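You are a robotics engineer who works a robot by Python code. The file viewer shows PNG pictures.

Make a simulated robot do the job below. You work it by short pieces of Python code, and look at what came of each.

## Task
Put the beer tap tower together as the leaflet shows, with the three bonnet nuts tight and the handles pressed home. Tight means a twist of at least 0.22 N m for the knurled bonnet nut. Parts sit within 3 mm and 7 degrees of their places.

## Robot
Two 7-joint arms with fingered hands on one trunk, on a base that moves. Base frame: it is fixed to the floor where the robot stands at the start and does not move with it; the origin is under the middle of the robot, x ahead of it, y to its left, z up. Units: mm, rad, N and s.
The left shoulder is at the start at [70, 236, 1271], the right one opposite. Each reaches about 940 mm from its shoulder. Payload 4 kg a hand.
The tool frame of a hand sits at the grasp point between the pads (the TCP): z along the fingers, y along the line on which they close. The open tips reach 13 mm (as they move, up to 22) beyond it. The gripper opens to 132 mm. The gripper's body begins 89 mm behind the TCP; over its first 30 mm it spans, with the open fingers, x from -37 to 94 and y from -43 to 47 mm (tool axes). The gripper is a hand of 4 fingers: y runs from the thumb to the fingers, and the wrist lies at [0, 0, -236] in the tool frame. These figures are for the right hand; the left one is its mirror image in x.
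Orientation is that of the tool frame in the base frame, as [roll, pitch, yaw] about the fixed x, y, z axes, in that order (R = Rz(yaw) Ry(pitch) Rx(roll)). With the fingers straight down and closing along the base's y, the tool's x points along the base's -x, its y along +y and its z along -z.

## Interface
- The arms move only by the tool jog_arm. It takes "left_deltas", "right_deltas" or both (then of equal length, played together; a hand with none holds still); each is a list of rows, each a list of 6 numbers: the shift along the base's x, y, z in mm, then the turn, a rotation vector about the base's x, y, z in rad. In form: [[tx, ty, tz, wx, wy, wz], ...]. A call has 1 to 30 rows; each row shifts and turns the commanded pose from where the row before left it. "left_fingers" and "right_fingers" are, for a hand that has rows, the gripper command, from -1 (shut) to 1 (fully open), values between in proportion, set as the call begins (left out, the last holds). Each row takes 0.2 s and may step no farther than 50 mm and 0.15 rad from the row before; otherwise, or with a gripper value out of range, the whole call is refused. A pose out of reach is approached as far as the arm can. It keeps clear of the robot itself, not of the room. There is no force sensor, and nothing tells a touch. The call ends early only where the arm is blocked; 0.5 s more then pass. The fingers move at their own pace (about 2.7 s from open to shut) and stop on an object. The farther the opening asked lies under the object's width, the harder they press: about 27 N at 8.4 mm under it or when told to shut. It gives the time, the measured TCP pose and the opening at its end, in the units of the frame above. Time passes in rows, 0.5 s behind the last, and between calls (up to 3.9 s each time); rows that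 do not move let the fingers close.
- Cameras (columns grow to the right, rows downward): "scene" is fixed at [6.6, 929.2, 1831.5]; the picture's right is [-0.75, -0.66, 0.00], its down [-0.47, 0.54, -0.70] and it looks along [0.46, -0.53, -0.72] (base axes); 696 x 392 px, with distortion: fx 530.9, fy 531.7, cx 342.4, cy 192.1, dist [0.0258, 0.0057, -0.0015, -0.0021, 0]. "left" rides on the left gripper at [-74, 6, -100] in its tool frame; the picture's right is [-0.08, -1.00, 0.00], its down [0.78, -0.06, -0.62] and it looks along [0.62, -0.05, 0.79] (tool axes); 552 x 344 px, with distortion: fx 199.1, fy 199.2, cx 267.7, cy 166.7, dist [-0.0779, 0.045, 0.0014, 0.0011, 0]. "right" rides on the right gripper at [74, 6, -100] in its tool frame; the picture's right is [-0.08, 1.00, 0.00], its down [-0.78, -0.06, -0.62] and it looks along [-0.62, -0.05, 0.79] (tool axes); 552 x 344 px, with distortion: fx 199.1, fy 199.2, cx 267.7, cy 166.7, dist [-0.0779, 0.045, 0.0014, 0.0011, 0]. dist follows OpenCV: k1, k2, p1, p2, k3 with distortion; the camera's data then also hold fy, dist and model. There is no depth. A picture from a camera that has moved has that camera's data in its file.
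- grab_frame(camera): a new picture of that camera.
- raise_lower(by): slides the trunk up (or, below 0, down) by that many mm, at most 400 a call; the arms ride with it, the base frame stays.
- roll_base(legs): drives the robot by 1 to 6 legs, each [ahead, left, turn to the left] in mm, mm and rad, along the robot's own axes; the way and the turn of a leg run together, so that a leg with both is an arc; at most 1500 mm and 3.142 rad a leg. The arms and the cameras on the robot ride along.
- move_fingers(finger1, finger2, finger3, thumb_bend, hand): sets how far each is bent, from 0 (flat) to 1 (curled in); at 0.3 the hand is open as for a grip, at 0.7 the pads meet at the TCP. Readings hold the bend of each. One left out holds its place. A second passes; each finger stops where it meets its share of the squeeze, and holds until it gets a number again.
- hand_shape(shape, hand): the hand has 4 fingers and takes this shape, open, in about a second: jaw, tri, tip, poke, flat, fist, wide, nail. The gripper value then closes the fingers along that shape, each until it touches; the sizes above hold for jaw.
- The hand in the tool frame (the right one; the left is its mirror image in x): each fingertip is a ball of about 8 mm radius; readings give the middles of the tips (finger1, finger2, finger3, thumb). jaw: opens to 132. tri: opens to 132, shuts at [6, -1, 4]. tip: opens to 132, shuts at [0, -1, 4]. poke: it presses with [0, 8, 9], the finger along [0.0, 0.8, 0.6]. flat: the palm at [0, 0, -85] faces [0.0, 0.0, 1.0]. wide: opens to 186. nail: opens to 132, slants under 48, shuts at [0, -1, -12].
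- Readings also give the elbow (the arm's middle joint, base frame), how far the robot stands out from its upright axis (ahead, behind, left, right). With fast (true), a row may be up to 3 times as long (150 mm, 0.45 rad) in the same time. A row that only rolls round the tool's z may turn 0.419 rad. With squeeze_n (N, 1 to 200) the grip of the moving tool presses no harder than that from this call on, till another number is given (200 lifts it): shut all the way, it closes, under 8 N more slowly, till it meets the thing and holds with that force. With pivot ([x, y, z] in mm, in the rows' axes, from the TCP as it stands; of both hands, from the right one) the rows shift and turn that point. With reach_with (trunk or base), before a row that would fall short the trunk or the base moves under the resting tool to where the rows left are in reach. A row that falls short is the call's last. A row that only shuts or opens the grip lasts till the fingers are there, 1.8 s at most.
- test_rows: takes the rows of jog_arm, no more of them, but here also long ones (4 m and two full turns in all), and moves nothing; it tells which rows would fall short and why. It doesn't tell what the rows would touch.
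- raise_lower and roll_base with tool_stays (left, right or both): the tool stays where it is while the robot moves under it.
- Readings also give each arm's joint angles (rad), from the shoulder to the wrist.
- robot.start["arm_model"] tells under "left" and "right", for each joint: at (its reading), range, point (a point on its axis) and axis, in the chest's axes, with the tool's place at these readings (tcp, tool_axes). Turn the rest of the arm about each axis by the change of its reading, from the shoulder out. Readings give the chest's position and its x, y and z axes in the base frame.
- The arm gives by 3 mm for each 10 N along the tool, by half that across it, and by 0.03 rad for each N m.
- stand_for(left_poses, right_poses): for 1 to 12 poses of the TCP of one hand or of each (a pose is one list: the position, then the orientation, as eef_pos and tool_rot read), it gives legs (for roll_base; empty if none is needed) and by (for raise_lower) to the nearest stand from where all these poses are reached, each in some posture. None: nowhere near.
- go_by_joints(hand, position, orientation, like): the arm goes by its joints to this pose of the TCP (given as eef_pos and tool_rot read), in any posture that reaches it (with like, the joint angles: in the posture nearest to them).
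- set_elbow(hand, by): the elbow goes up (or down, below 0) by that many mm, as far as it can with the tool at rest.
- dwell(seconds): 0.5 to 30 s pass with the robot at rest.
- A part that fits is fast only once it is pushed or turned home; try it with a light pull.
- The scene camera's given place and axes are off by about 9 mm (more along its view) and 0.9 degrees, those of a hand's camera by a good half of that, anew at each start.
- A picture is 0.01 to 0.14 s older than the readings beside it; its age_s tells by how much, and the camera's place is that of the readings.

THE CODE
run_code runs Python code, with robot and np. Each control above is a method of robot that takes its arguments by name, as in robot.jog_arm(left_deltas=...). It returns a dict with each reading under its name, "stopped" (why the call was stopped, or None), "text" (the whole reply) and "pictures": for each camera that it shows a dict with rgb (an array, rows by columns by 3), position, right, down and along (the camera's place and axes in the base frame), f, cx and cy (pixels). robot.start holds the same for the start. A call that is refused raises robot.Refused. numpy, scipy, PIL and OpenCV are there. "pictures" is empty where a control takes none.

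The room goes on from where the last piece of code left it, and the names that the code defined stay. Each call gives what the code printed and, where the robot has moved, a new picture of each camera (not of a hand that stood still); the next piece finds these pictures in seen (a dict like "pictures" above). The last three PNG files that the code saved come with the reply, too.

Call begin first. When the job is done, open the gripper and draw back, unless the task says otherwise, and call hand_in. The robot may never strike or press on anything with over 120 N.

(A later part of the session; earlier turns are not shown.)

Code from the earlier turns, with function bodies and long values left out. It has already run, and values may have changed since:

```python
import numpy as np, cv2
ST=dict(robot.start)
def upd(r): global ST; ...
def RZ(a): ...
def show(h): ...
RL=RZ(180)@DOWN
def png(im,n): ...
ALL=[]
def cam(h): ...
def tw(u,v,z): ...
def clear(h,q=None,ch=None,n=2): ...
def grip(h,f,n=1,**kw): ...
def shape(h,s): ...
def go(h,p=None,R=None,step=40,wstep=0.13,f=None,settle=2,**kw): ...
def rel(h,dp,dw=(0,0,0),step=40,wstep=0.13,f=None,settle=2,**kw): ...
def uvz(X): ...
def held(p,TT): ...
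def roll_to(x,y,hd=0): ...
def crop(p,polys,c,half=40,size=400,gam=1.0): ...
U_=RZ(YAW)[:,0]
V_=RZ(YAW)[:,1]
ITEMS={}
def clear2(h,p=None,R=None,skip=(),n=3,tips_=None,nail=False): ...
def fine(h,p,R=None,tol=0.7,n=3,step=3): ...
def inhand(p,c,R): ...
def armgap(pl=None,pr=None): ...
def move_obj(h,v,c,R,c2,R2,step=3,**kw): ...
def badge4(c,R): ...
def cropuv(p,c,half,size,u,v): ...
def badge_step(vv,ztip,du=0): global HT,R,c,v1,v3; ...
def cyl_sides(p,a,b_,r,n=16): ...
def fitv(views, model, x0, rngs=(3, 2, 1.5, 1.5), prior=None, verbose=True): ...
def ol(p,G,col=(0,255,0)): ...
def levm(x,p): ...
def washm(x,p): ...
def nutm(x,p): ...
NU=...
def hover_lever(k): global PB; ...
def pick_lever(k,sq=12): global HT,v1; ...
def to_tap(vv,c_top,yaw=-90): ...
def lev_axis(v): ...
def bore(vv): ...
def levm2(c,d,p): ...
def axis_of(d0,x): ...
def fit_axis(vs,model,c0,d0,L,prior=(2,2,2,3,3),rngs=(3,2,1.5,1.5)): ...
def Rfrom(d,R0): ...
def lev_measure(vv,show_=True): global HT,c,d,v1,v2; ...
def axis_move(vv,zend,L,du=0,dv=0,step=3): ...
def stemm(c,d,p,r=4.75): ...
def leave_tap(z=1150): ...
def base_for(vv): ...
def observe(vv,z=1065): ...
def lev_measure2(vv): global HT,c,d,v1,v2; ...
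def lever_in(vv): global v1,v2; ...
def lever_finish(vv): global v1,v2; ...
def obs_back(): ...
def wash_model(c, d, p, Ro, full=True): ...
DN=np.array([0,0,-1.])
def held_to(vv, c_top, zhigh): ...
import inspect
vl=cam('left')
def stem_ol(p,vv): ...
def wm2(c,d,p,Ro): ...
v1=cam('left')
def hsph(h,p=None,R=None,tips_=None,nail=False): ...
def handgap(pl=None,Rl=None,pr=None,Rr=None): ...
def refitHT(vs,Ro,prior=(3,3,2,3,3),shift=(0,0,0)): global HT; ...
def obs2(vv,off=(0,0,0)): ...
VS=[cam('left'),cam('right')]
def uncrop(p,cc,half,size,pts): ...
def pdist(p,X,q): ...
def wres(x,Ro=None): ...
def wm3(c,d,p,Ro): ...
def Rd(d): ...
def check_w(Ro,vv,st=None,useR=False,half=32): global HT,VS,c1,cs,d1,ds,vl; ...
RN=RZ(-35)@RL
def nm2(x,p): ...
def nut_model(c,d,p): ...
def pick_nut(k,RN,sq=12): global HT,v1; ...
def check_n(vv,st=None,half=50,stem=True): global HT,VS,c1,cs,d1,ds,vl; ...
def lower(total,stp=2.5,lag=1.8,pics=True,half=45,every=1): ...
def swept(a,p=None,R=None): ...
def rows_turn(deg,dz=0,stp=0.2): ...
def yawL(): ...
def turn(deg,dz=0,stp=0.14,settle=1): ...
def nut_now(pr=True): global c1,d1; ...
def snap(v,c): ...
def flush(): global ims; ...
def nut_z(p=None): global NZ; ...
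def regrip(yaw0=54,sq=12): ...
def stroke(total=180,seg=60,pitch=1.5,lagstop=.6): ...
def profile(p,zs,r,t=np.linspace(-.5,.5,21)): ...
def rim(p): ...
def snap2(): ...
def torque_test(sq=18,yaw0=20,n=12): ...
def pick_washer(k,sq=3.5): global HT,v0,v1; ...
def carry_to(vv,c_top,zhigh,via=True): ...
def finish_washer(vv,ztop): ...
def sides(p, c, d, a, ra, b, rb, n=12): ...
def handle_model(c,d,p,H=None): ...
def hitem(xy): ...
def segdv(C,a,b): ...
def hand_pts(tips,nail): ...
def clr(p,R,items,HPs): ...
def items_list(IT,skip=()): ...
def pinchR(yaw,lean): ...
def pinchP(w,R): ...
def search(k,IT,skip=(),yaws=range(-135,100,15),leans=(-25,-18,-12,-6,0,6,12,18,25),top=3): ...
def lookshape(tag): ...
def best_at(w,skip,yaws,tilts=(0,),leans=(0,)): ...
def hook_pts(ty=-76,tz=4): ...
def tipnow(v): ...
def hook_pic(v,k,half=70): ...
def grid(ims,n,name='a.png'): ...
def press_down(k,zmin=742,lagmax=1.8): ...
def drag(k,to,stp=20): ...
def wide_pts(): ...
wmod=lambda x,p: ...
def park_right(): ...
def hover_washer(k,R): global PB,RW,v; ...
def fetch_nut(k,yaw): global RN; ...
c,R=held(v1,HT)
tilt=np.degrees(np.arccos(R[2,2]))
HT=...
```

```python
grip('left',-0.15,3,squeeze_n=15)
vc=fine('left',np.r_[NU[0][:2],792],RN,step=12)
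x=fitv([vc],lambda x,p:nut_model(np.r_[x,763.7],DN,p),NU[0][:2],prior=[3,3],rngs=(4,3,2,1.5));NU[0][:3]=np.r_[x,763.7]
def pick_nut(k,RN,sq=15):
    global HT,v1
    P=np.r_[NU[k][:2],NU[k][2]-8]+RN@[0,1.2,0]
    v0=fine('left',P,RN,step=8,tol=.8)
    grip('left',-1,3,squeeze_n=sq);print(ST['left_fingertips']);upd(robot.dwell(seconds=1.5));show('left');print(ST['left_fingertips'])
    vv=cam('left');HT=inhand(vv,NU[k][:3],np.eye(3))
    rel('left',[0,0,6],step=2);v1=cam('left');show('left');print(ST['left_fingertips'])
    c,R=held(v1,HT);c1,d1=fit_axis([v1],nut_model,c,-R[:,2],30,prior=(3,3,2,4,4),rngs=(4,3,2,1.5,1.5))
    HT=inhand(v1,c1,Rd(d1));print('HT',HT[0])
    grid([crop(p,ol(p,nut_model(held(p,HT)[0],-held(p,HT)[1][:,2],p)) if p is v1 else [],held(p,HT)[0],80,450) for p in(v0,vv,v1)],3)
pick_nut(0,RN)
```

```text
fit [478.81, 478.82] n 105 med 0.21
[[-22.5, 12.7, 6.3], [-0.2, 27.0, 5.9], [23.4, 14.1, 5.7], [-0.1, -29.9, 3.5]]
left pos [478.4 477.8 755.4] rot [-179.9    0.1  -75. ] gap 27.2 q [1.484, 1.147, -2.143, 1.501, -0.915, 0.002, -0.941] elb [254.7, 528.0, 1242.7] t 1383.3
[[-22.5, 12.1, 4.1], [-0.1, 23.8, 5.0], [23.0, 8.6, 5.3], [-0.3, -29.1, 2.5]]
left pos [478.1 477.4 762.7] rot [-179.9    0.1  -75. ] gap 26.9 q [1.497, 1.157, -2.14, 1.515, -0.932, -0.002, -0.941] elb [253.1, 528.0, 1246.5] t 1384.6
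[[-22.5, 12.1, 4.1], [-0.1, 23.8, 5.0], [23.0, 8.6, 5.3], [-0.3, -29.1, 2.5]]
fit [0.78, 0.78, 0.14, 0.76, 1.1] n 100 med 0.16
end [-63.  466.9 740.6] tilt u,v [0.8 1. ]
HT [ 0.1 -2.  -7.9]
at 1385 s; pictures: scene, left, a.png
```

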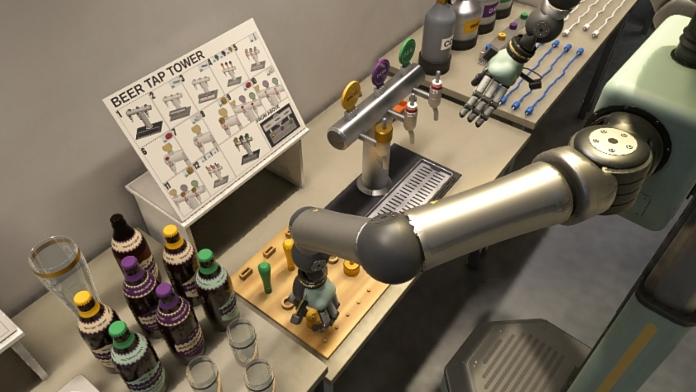

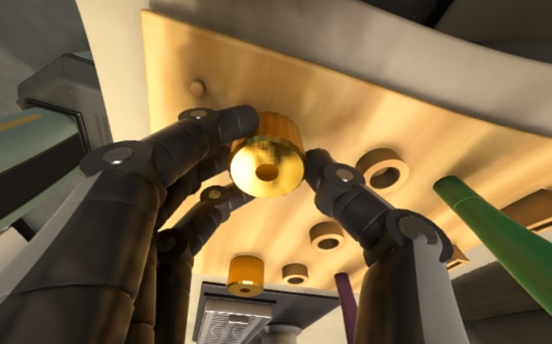

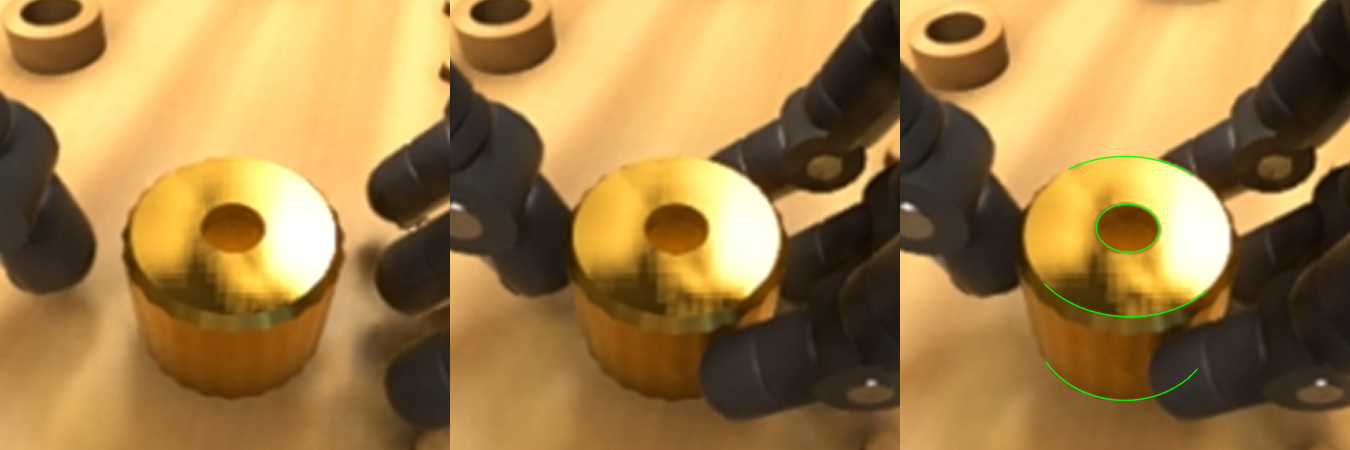

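```python
rel('left',[0,0,25],step=6,settle=1);print(ST['left_finger_gap'])
exec(inspect.getsource(check_n).replace('4.55','4.8'))
if ST['left_finger_gap']>23:
    carry_to(0,tw(0,0,1126),1175)
    check_n(0,half=60)
```

```text
26.8
pred (89, 'f2', 'f3')
left pos [ 569.2   17.1 1117.5] rot [179.2  -0.6 -86.3] gap 27.0 q [2.234, 0.148, -2.079, 1.517, -1.206, 0.688, -0.18] elb [373.8, 246.4, 1474.3] t 1393.0
(89, 'f2', 'f3')
fit [0.15, -1.11, -1.21, 1.59, -0.1] n 139 med 0.24
end [   1.5   -0.6 1095. ] tilt u,v [ 1.7 -0. ]
nut top [   0.6   -0.5 1125. ]
fit [-1.08, -1.44] n 98 med 0.23
stem top [  -1.7   -1.4 1087. ]
at 1393 s; pictures: scene, left, a.png
```

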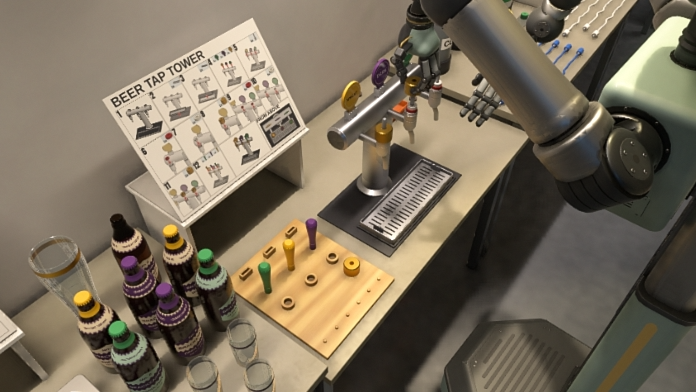

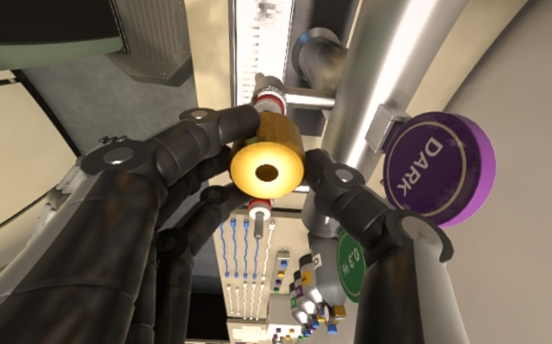

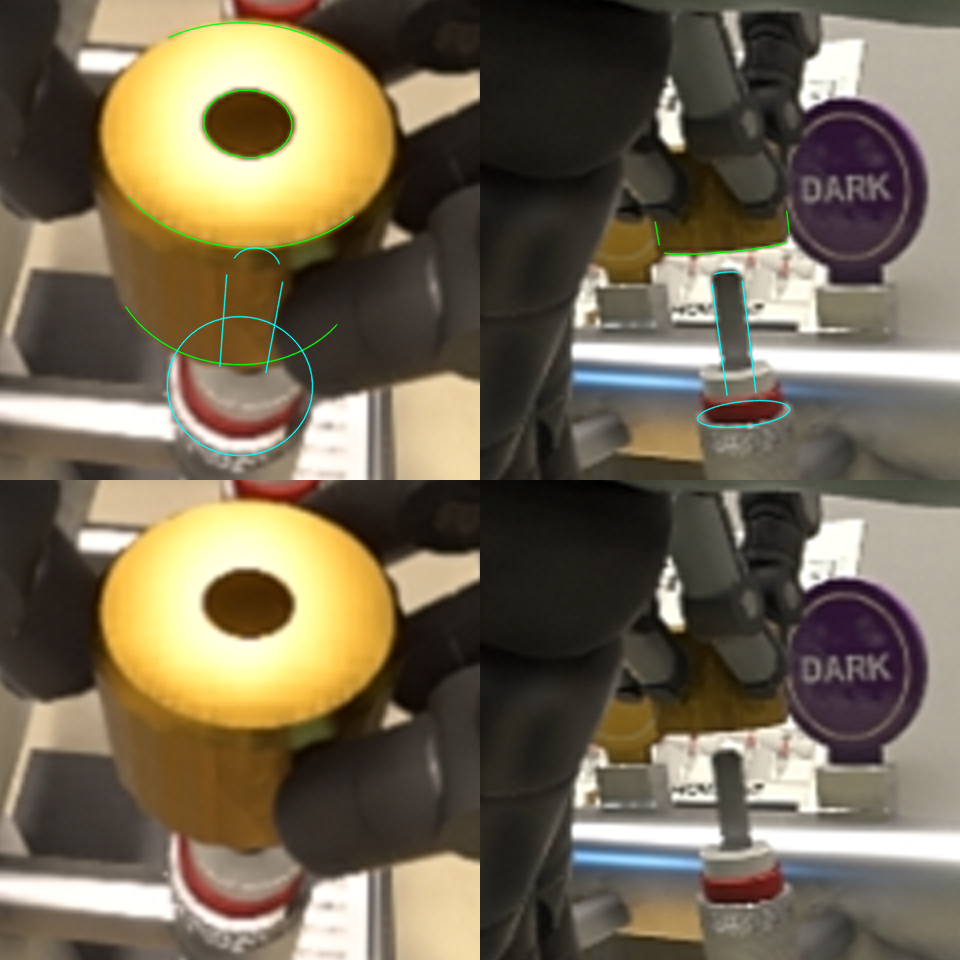

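```python
def stem_from_old(vv):
    old=[q for q in ALL if q['h']=='left' and np.linalg.norm(q['tp']-tw(0,vv+5,1160))<8][-1]
    foot=tw(0,vv,1032);s0=tw(0,vv,1087)
    def ms(x,p):
        c=s0+[x[0],x[1],0];d=(foot-c)/np.linalg.norm(foot-c);return stemm(c,d,p,4.8)[2:]+cyl_sides(p,c+d*2,c+d*27,4.8,24)
    x=fitv([old,VS[1]],ms,[0,0],prior=[4,4],rngs=(4,3,2,1.5));s=s0+[x[0],x[1],0];print('stem',uvz(s))
    png(crop(old,ol(old,ms(x,old)),s,25,400),'b.png');return s
ST0=stem_from_old(0)
c,R=held(vl,HT)
move_obj('left',vl,c,R,np.r_[ST0[:2],1095.5],np.eye(3),step=4)
check_n(0,st=ST0,half=45,stem=False);show('left');print(armgap())
```

```text
fit [-0.64, -0.51] n 118 med 0.22
stem [  -0.7   -0.5 1087. ]
fit [-0.1, 0.53, 0.77, -0.85, 0.15] n 132 med 0.18
end [  -0.5    1.2 1064.4] tilt u,v [-1.  -0.4]
nut top [   0.     1.4 1094.4]
left pos [ 568.3   18.7 1086.6] rot [177.3  -1.1 -86.6] gap 27.0 q [2.173, 0.155, -2.087, 1.517, -1.18, 0.661, -0.178] elb [386.6, 247.1, 1457.9] t 1395.1
(78, 'f2', 'f3')
at 1395 s; pictures: scene, left, b.png, a.png
```

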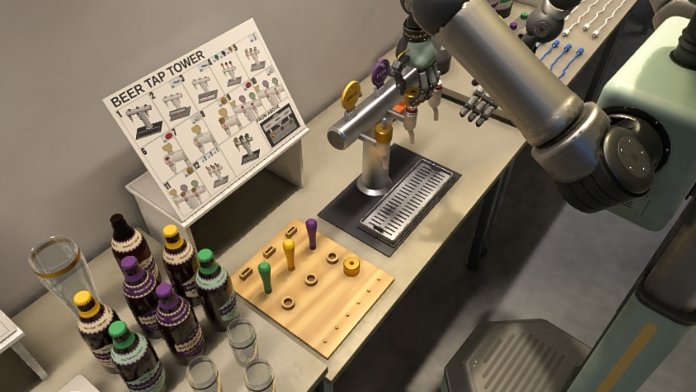

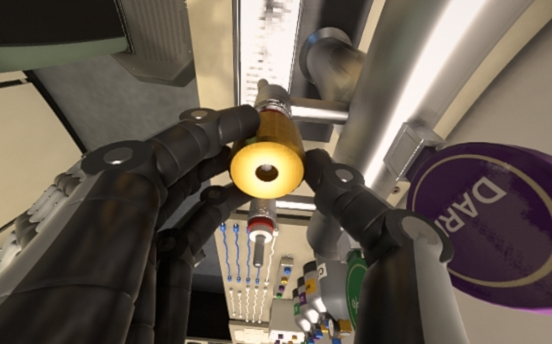

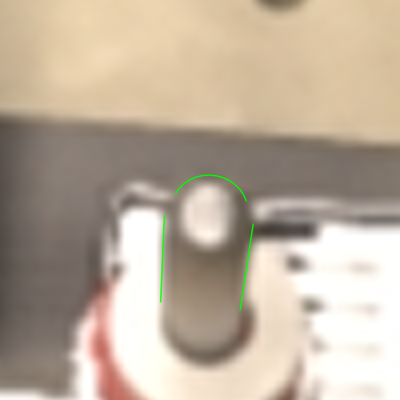

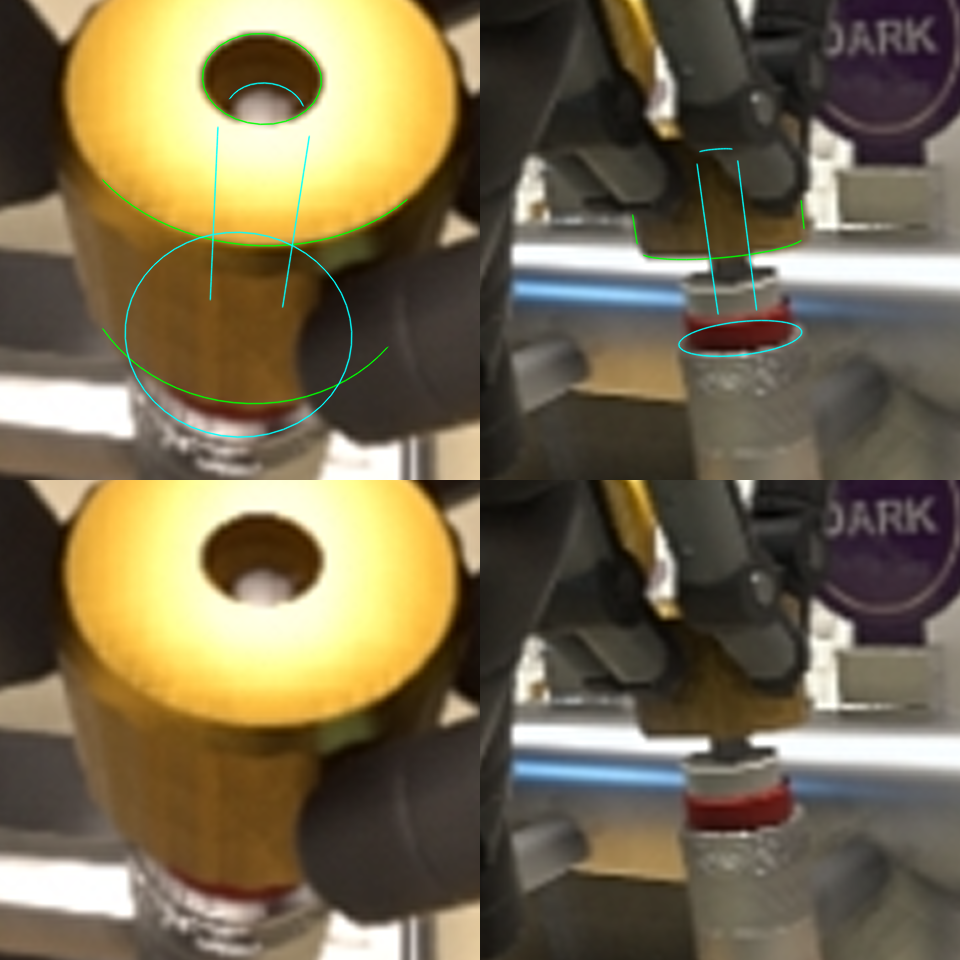

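```python
rel('left',-V_*1.2-U_*.2,step=1.5,settle=1)
lower(12.5,lag=2.6)
```

```text
[(1091.6, -1.0), (1089.2, -0.9), (1086.2, -1.4), (1085.1, -0.0), (1083.3, 0.7)] [  -1.1   -1.4 1083.3]
at 1399 s; pictures: scene, left, a.png
```

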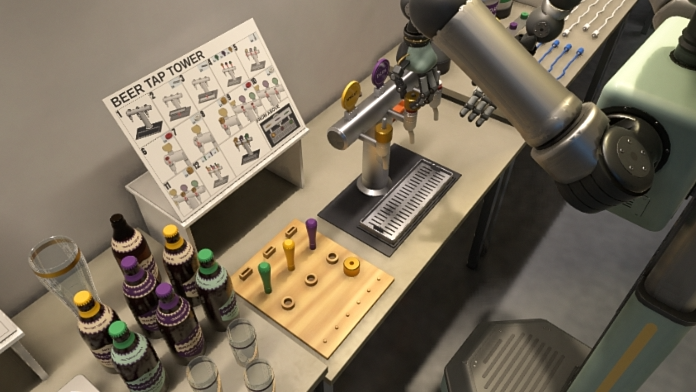

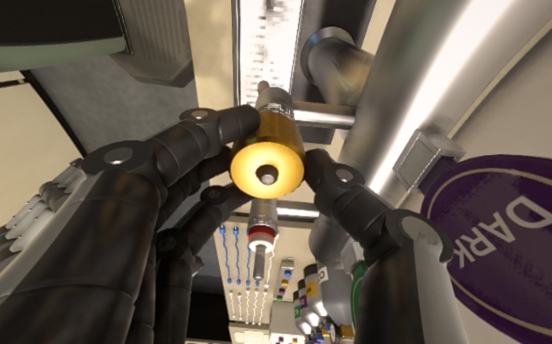

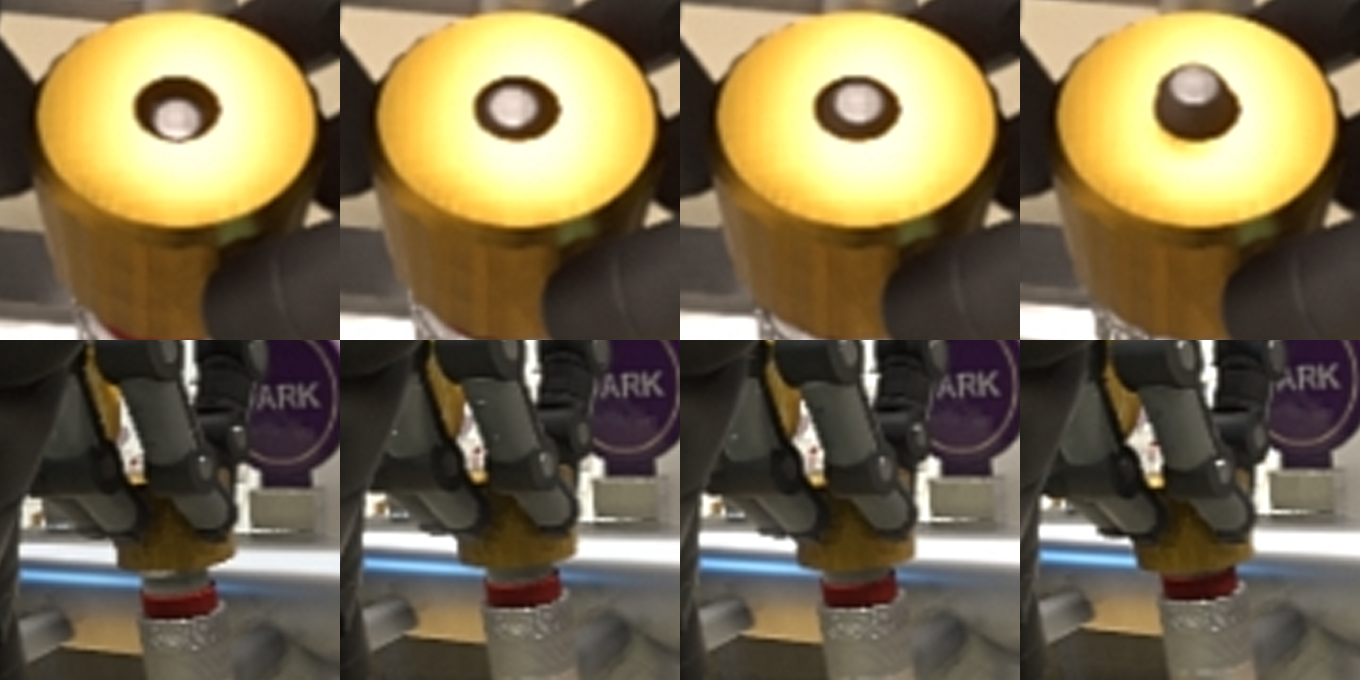

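```python
v=cam('left');c,R=held(v,HT)
move_obj('left',v,c,R,tw(0,-.2,1074),np.eye(3),step=3)
check_n(0,st=ST0,half=45,stem=False)
```

```text
fit [0.06, 0.07, 0.06, -1.0, 0.27] n 129 med 0.2
end [  -0.3   -0.3 1042.4] tilt u,v [-1.   0.3]
nut top [   0.2   -0.5 1072.4]
at 1401 s; pictures: scene, left, a.png
```

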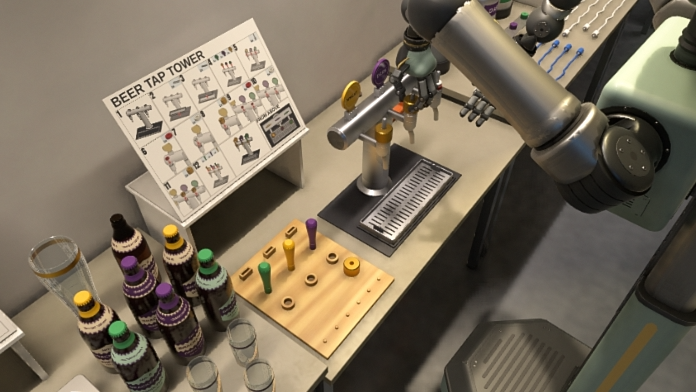

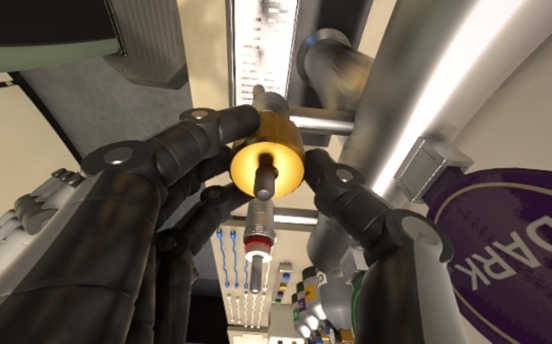

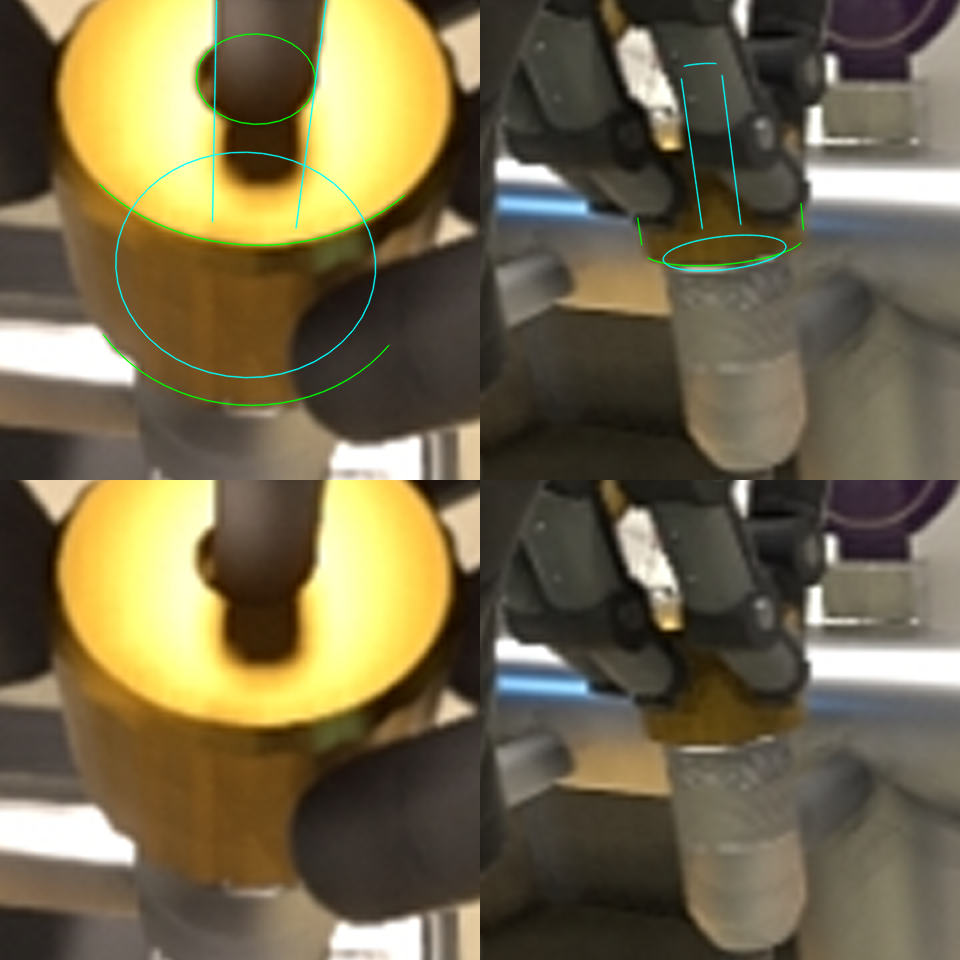

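```python
lower(14,stp=2,lag=2.4,every=2);show('left')
AX=tw(0,0,0)
print([(a,clear2('left',*swept(a),skip=('stemM','tapM','wM'),n=1)[0],handgap(*swept(a))[0]) for a in range(-45,150,30)])
```

```text
[(1071.1, 1.0), (1068.6, 0.4), (1067.0, 0.9), (1066.6, 2.4)] [   0.1   -0.3 1066.6]
left pos [ 569.8   17.4 1058.4] rot [178.4  -0.8 -86.7] gap 27.2 q [2.124, 0.157, -2.089, 1.545, -1.152, 0.585, -0.147] elb [392.5, 246.1, 1440.4] t 1403.3
[(-45, (35, 'f4', 'shankM'), 75), (-15, (29, 'f4', 'bP'), 70), (15, (30, 'f4', 'bP'), 67), (45, (35, 'f3', 'shankM'), 69), (75, (32, 'f3', 'shankM'), 73), (105, (30, 'f3', 'shankM'), 54), (135, (31, 'f3', 'shankM'), 59)]
at 1403 s; pictures: scene, left, a.png
```

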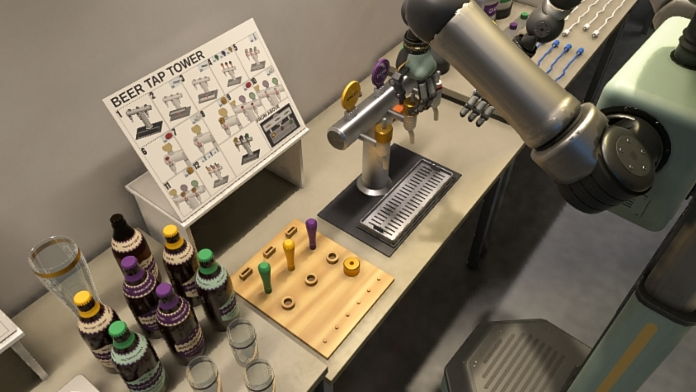

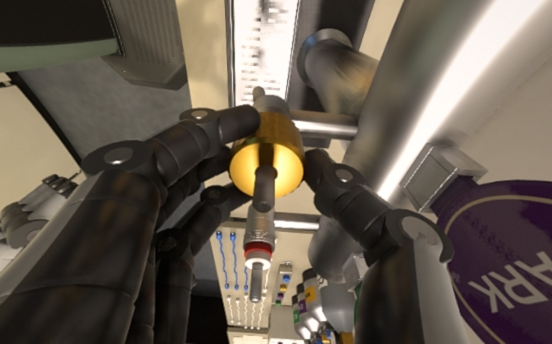

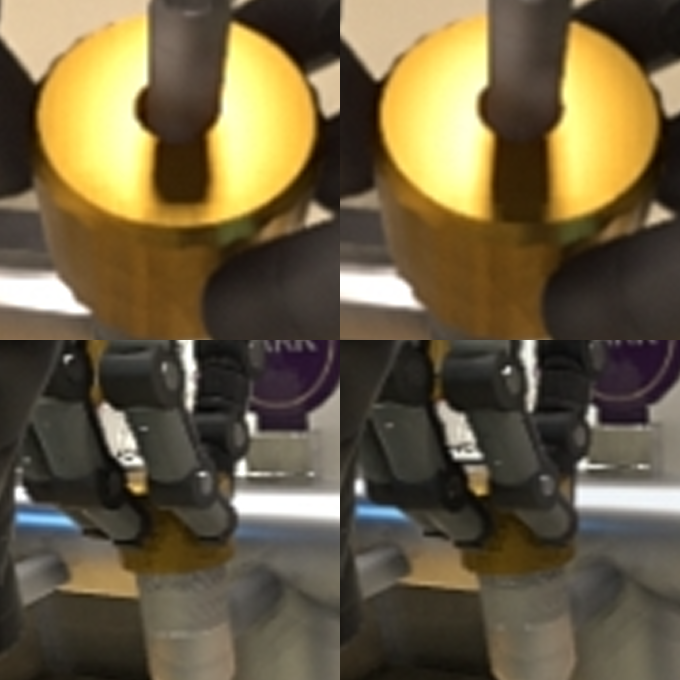

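```python
NZ=1065.5;ims=[]
snap2();turn(70);turn(70);snap2();print(armgap())
y0=yawL()
for i in range(3): turn(-60,-.4);snap2()
regrip();upd(robot.dwell(seconds=.8));snap2();stroke(seg=60,pitch=1.4)
flush()
```

```text
yaw -86.7 tcp [  -2.1    0.2 1059.1] nut top 1065.58 rim-ring 22.16 gap 27.2 t 1403.3
yaw 52.9 tcp [   0.7   -2.1 1057.4] nut top 1065.50 rim-ring 21.86 gap 27.3 t 1407.7
(59, 'cam', 'palm')
yaw -6.4 tcp [  -1.7   -1.1 1058. ] nut top 1065.32 rim-ring 21.87 gap 26.9 t 1409.7
yaw -66.7 tcp [  -3.     0.7 1057.1] nut top 1064.65 rim-ring 21.29 gap 26.7 t 1411.6
yaw -126.9 tcp [   0.     2.2 1055.8] nut top 1064.30 rim-ring 20.64 gap 27.6 t 1413.6
yaw 54.0 tcp [   1.9   -2.3 1057. ] nut top 1064.42 rim-ring 20.98 gap 29.6 t 1422.4
lag -0.28 yaw -6.2 tcp [  -1.3   -1.5 1056.5] nut top 1064.36 rim-ring 20.97 gap 28.2 t 1424.6
lag 0.25 yaw -65.7 tcp [  -1.7    1.1 1057.3] nut top 1064.18 rim-ring 20.42 gap 27.6 t 1426.7
lag -0.02 yaw -126.0 tcp [  -1.     2.2 1056.4] nut top 1063.87 rim-ring 20.22 gap 27.0 t 1429.0
at 1429 s; pictures: scene, left, a.png
```

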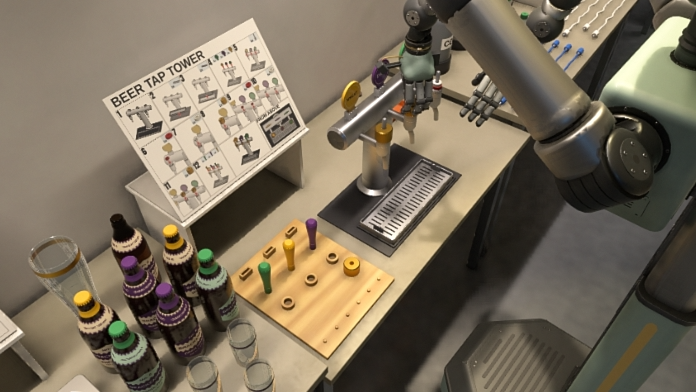

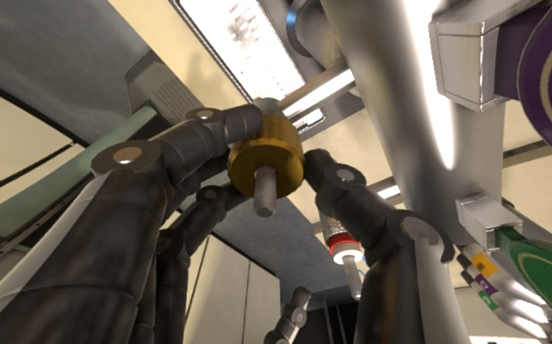

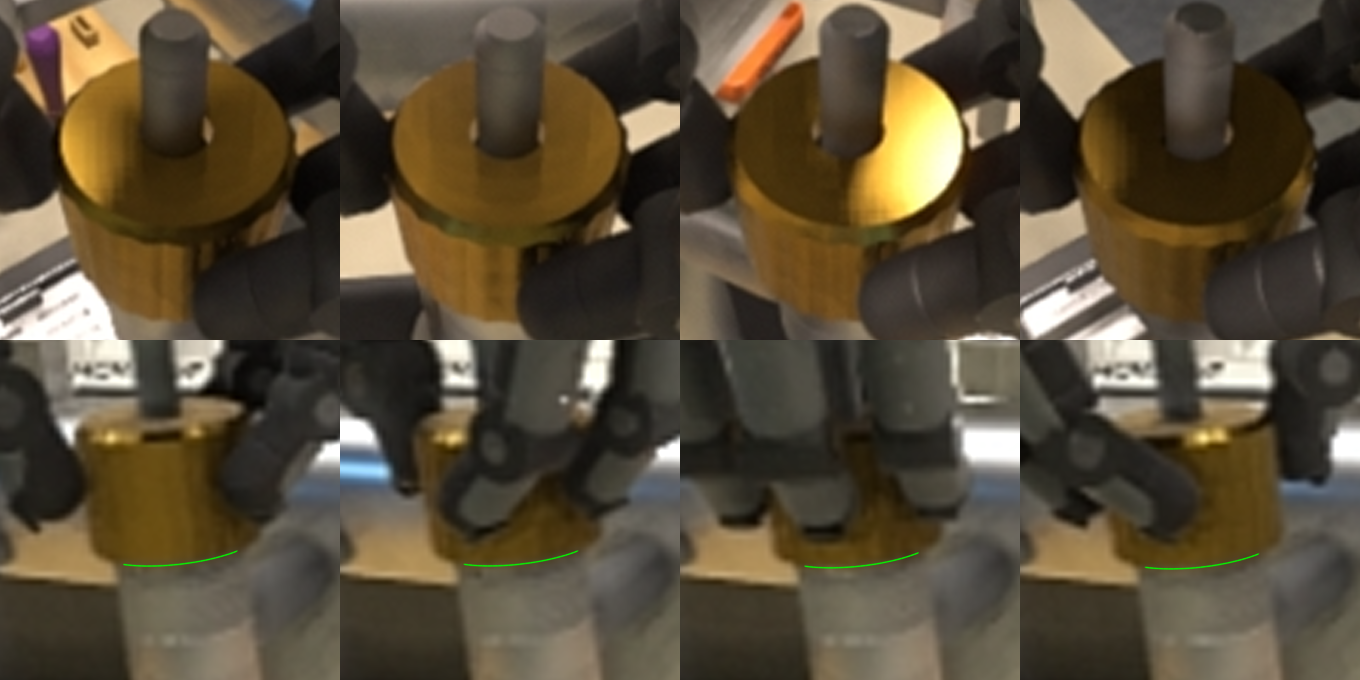

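```python
for k in range(5):
    regrip();upd(robot.dwell(seconds=.8));snap2();lag=stroke(seg=60,pitch=1.5,lagstop=.75)
    if lag>.75 or ST['stopped']: break
flush()
```

```text
yaw 54.2 tcp [   1.2   -0.3 1057.8] nut top 1063.80 rim-ring 20.21 gap 28.7 t 1438.4
lag 0.18 yaw -5.6 tcp [   0.2   -1.3 1056.9] nut top 1063.39 rim-ring 20.05 gap 27.9 t 1440.4
lag 0.08 yaw -65.7 tcp [  -0.6    0.  1057.2] nut top 1063.19 rim-ring 19.44 gap 27.6 t 1442.3
lag -0.02 yaw -125.8 tcp [  -1.3   -0.  1056.3] nut top 1062.91 rim-ring 19.12 gap 27.6 t 1444.3
yaw 54.0 tcp [   2.    -0.5 1055.1] nut top 1062.81 rim-ring 19.36 gap 29.5 t 1453.3
lag -0.22 yaw -6.2 tcp [  -0.1   -1.3 1055.2] nut top 1062.71 rim-ring 19.37 gap 28.7 t 1455.6
lag -0.09 yaw -66.1 tcp [  -0.1   -0.5 1054.3] nut top 1062.71 rim-ring 19.14 gap 28.0 t 1457.8
lag -0.08 yaw -126.1 tcp [  -0.2   -0.5 1053.8] nut top 1062.29 rim-ring 18.63 gap 27.2 t 1459.8
yaw 53.9 tcp [   1.8   -2.  1055.4] nut top 1061.63 rim-ring 18.85 gap 26.9 t 1469.6
lag 0.24 yaw -5.9 tcp [  -1.    -2.5 1055.3] nut top 1061.08 rim-ring 18.54 gap 26.2 t 1471.6
lag -0.21 yaw -66.3 tcp [  -3.5   -0.8 1055.7] nut top 1060.81 rim-ring 18.06 gap 26.1 t 1473.5
lag -0.08 yaw -126.2 tcp [  -2.4    3.5 1054.9] nut top 1060.91 rim-ring 17.88 gap 26.1 t 1475.4
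yaw 54.0 tcp [   2.8   -2.1 1052.7] nut top 1060.39 rim-ring 17.83 gap 27.8 t 1484.9
lag -0.39 yaw -6.4 tcp [  -2.    -2.6 1052.9] nut top 1060.38 rim-ring 17.75 gap 27.5 t 1487.0
lag -0.15 yaw -66.2 tcp [  -2.5   -0.4 1052.6] nut top 1060.67 rim-ring 17.59 gap 26.0 t 1488.9
lag 0.26 yaw -125.8 tcp [  -2.8    4.  1053.2] nut top 1060.47 rim-ring 17.24 gap 26.3 t 1490.9
yaw 53.9 tcp [   2.    -0.5 1053.1] nut top 1060.37 rim-ring 17.19 gap 27.9 t 1500.7
lag 0.93 yaw -5.2 tcp [   1.5   -1.5 1052.6] nut top 1060.12 rim-ring 17.52 gap 24.9 t 1502.8
[[-22.3, 14.2, 6.4], [-0.6, 24.4, 4.8], [22.8, 1.9, 4.3], [0.1, -28.3, 3.3]]
at 1503 s; pictures: scene, left, a.png
```

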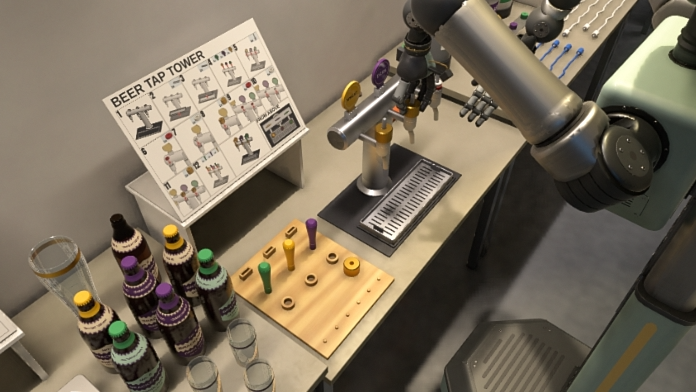

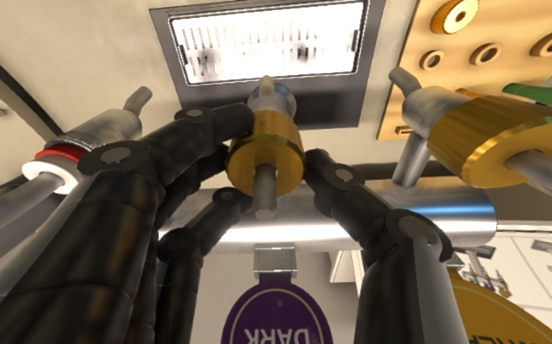

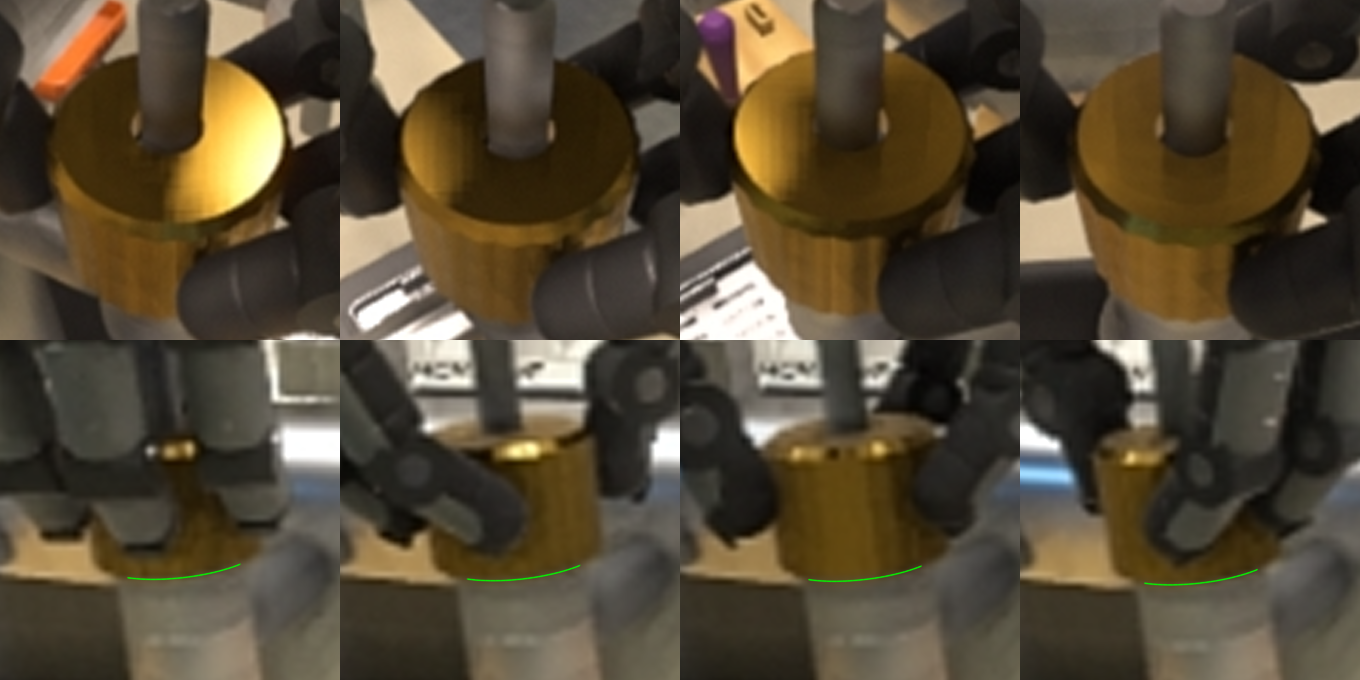

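```python
torque_test();flush()
```

```text
yaw 19.9 tcp [   2.2   -1.3 1053.3] nut top 1060.25 rim-ring 17.41 gap 32.2 t 1509.6
yaw -39.1 tcp [  -0.4   -3.  1053.3] nut top 1060.69 rim-ring 17.26 gap 25.9 t 1516.7
[[-23.3, 12.9, 5.3], [-0.1, 24.7, 4.8], [23.1, 2.2, 4.2], [0.3, -28.8, 2.6]]
yaw -39.8 tcp [   0.    -2.7 1053.4] nut top 1060.32 rim-ring 17.64 gap 55.6 t 1523.7
loaded [0.42, 0.55, 0.96, 0.75, 0.82, 0.95, 0.97, 1.1, 0.82, 0.78, 0.86, 0.99] free [-0.09, 0.3, 0.03, 0.07, 0.31, 0.13, 0.43, 0.36]
give 0.73 deg -> 0.43 N m
at 1524 s; pictures: scene, left, a.png
```

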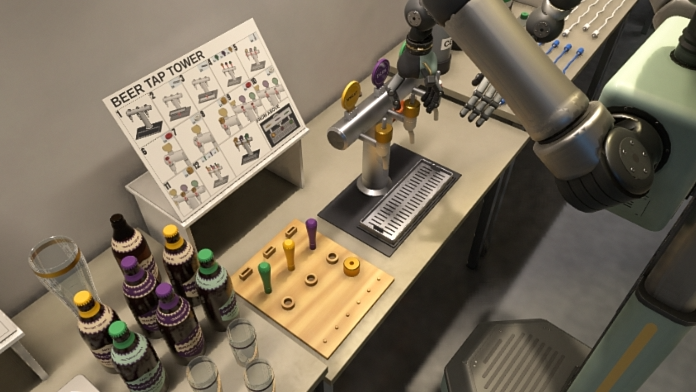

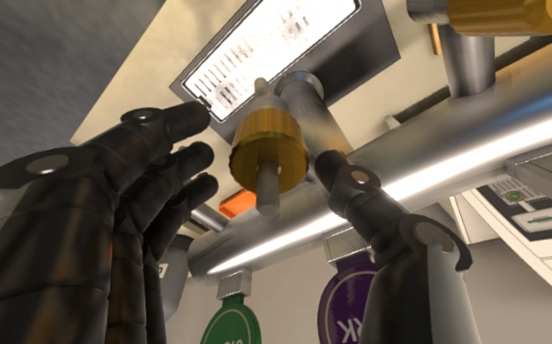

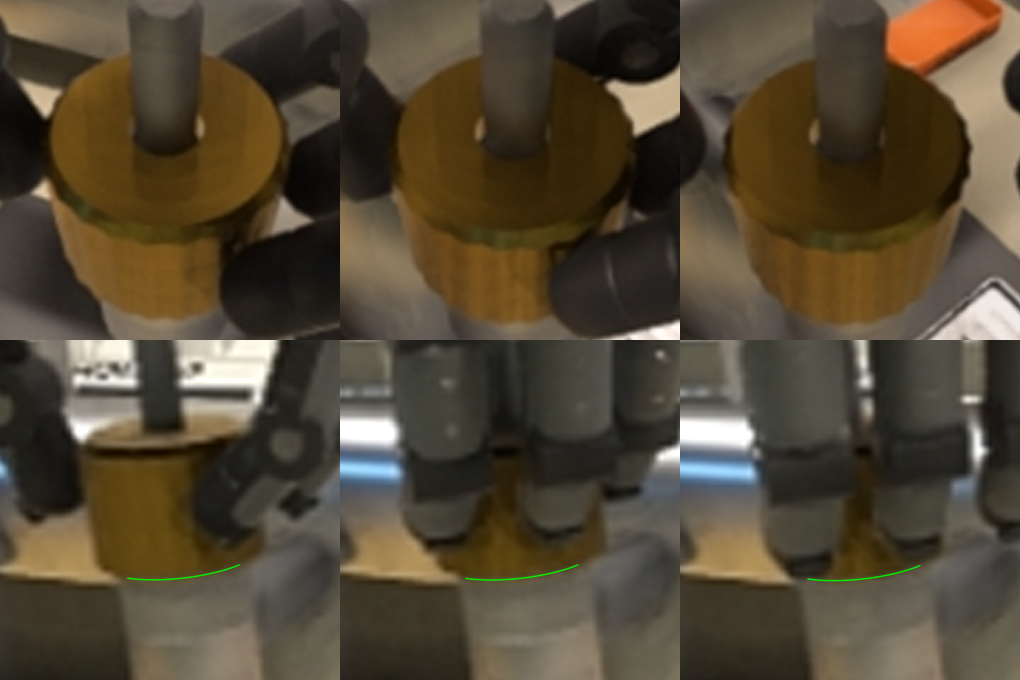

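```python
rel('left',[0,0,70],step=12,settle=0)
ITEMS['nutM']=[(tw(0,0,1040),tw(0,0,1050),21)];ITEMS.pop('wM')
go('left',[570,20,1175],step=25,settle=0);go('left',[490,300,1170],RZ(-35)@RL,step=35,settle=0)
rel('right',[-15,-20,-5],step=20,settle=0)
roll_to(20,-133,0)
obs2(-120,(0,-10,0));show('right')
grip('left',-0.15,2,squeeze_n=15)
fetch_nut(2,-32)
```

```text
base [18.8, -128.9, -0.001]
pred gap (276, 'f3', 'f3') [(104, 'f3', 'tapR')]
(275, 'f3', 'f3')
right pos [ 475.3 -217.1 1057.1] rot [ 179.9   28.2 -152.4] gap 131.8 q [2.087, 0.654, -1.862, 2.426, -1.14, -0.185, 1.276] elb [349.9, -557.5, 1407.9] t 1533.1
[(22, 'f1', 'peg0'), (23, 'f4', 'ring2')]
NOTE: ['left hand out of reach, approached as far as the arm can: row 5 (row 5: joint 3, 5 at its end (1 is at the shoulder); short by 33.0 mm and 0.017 rad)']
fit [513.47, 308.8] n 194 med 0.23
left pos [514.  308.9 791.5] rot [179.8  -0.2 -31.9] gap 55.7 q [1.604, 1.056, -2.168, 1.553, -0.997, 0.026, -0.054] elb [285.5, 388.8, 1262.1] t 1541.6
[(106, 'wrist', 'barL'), (113, 'flange', 'barL')]
at 1542 s; pictures: scene, right, left, b.png
```

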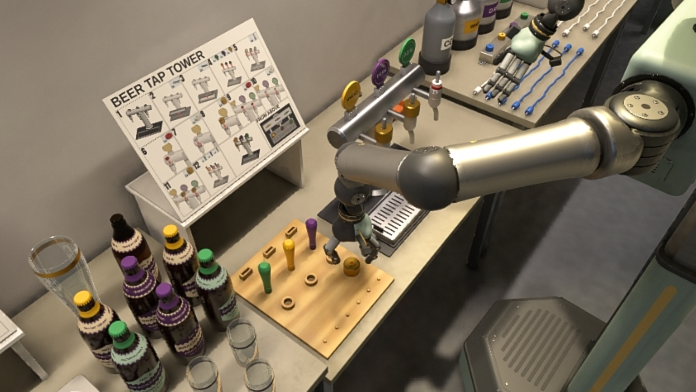

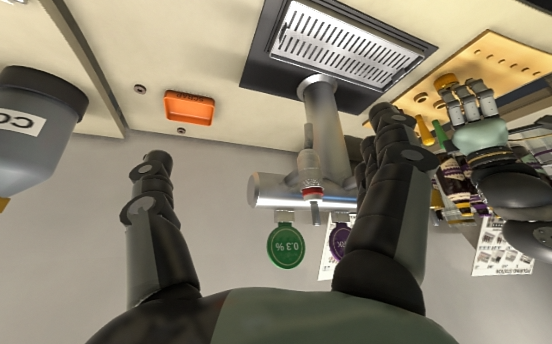

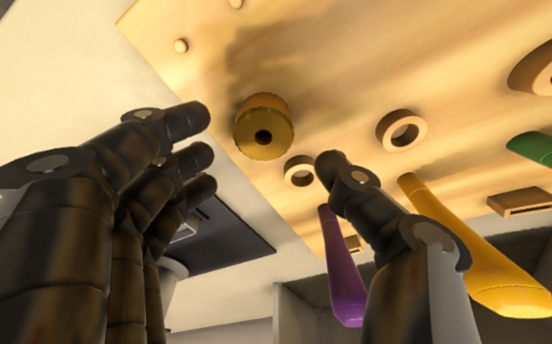

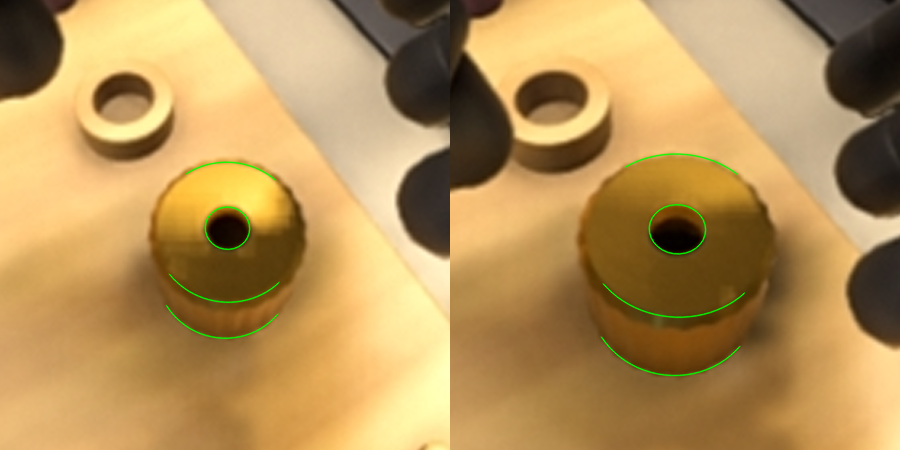

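```python
pick_nut(2,RN);ITEMS.pop('nut2')
rel('left',[0,0,25],step=6,settle=1);print(ST['left_finger_gap'])
if 23<ST['left_finger_gap']<31:
    carry_to(-120,tw(0,-120,1126),1175)
    check_n(-120,half=60);ST0=stem_from_old(-120)
```

```text
[[-22.2, 16.3, 6.0], [0.4, 27.9, 6.2], [22.9, 14.0, 5.5], [0.5, -31.0, 4.0]]
left pos [513.7 306.5 755.4] rot [179.6  -0.1 -32. ] gap 27.3 q [1.511, 1.012, -2.168, 1.485, -0.918, 0.023, -0.065] elb [294.4, 382.1, 1242.9] t 1547.8
[[-23.5, 11.1, 6.2], [0.1, 23.9, 5.3], [23.1, 8.8, 4.8], [-0.5, -29.5, 3.0]]
left pos [512.5 306.3 760.8] rot [179.6  -0.1 -32. ] gap 26.5 q [1.524, 1.023, -2.164, 1.501, -0.932, 0.021, -0.063] elb [290.4, 385.1, 1242.7] t 1549.0
[[-23.5, 11.1, 6.2], [0.1, 23.9, 5.3], [23.1, 8.8, 4.8], [0.2, -28.9, 3.0]]
fit [1.31, 0.47, -0.02, -0.17, 0.34] n 101 med 0.13
end [-40.3 294.1 739.1] tilt u,v [-0.1  0.3]
HT [-0.2 -2.3 -8. ]
26.9
pred (88, 'f2', 'f3')
NOTE: ['left hand out of reach, approached as far as the arm can: row 14 (row 14: joint 3, 5 at its end (1 is at the shoulder); short by 14.0 mm and 0.052 rad)']
left pos [ 575.2  -98.7 1119. ] rot [179.7  -0.4 -86.4] gap 26.4 q [2.241, 0.14, -2.096, 1.503, -1.197, 0.693, -0.188] elb [374.5, 122.7, 1474.7] t 1561.5
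(89, 'f2', 'f3')
fit [0.04, -0.99, -0.99, 1.75, -0.42] n 136 med 0.21
end [   0.3 -117.5 1095.9] tilt u,v [ 2.  -0.6]
nut top [  -0.8 -117.2 1125.9]
fit [-1.81, 0.9] n 119 med 0.23
stem top [  -1.7 -119.  1087. ]
fit [-0.52, 1.76] n 126 med 0.16
stem [  -0.4 -118.2 1087. ]
at 1562 s; pictures: scene, left, a.png, b.png
```

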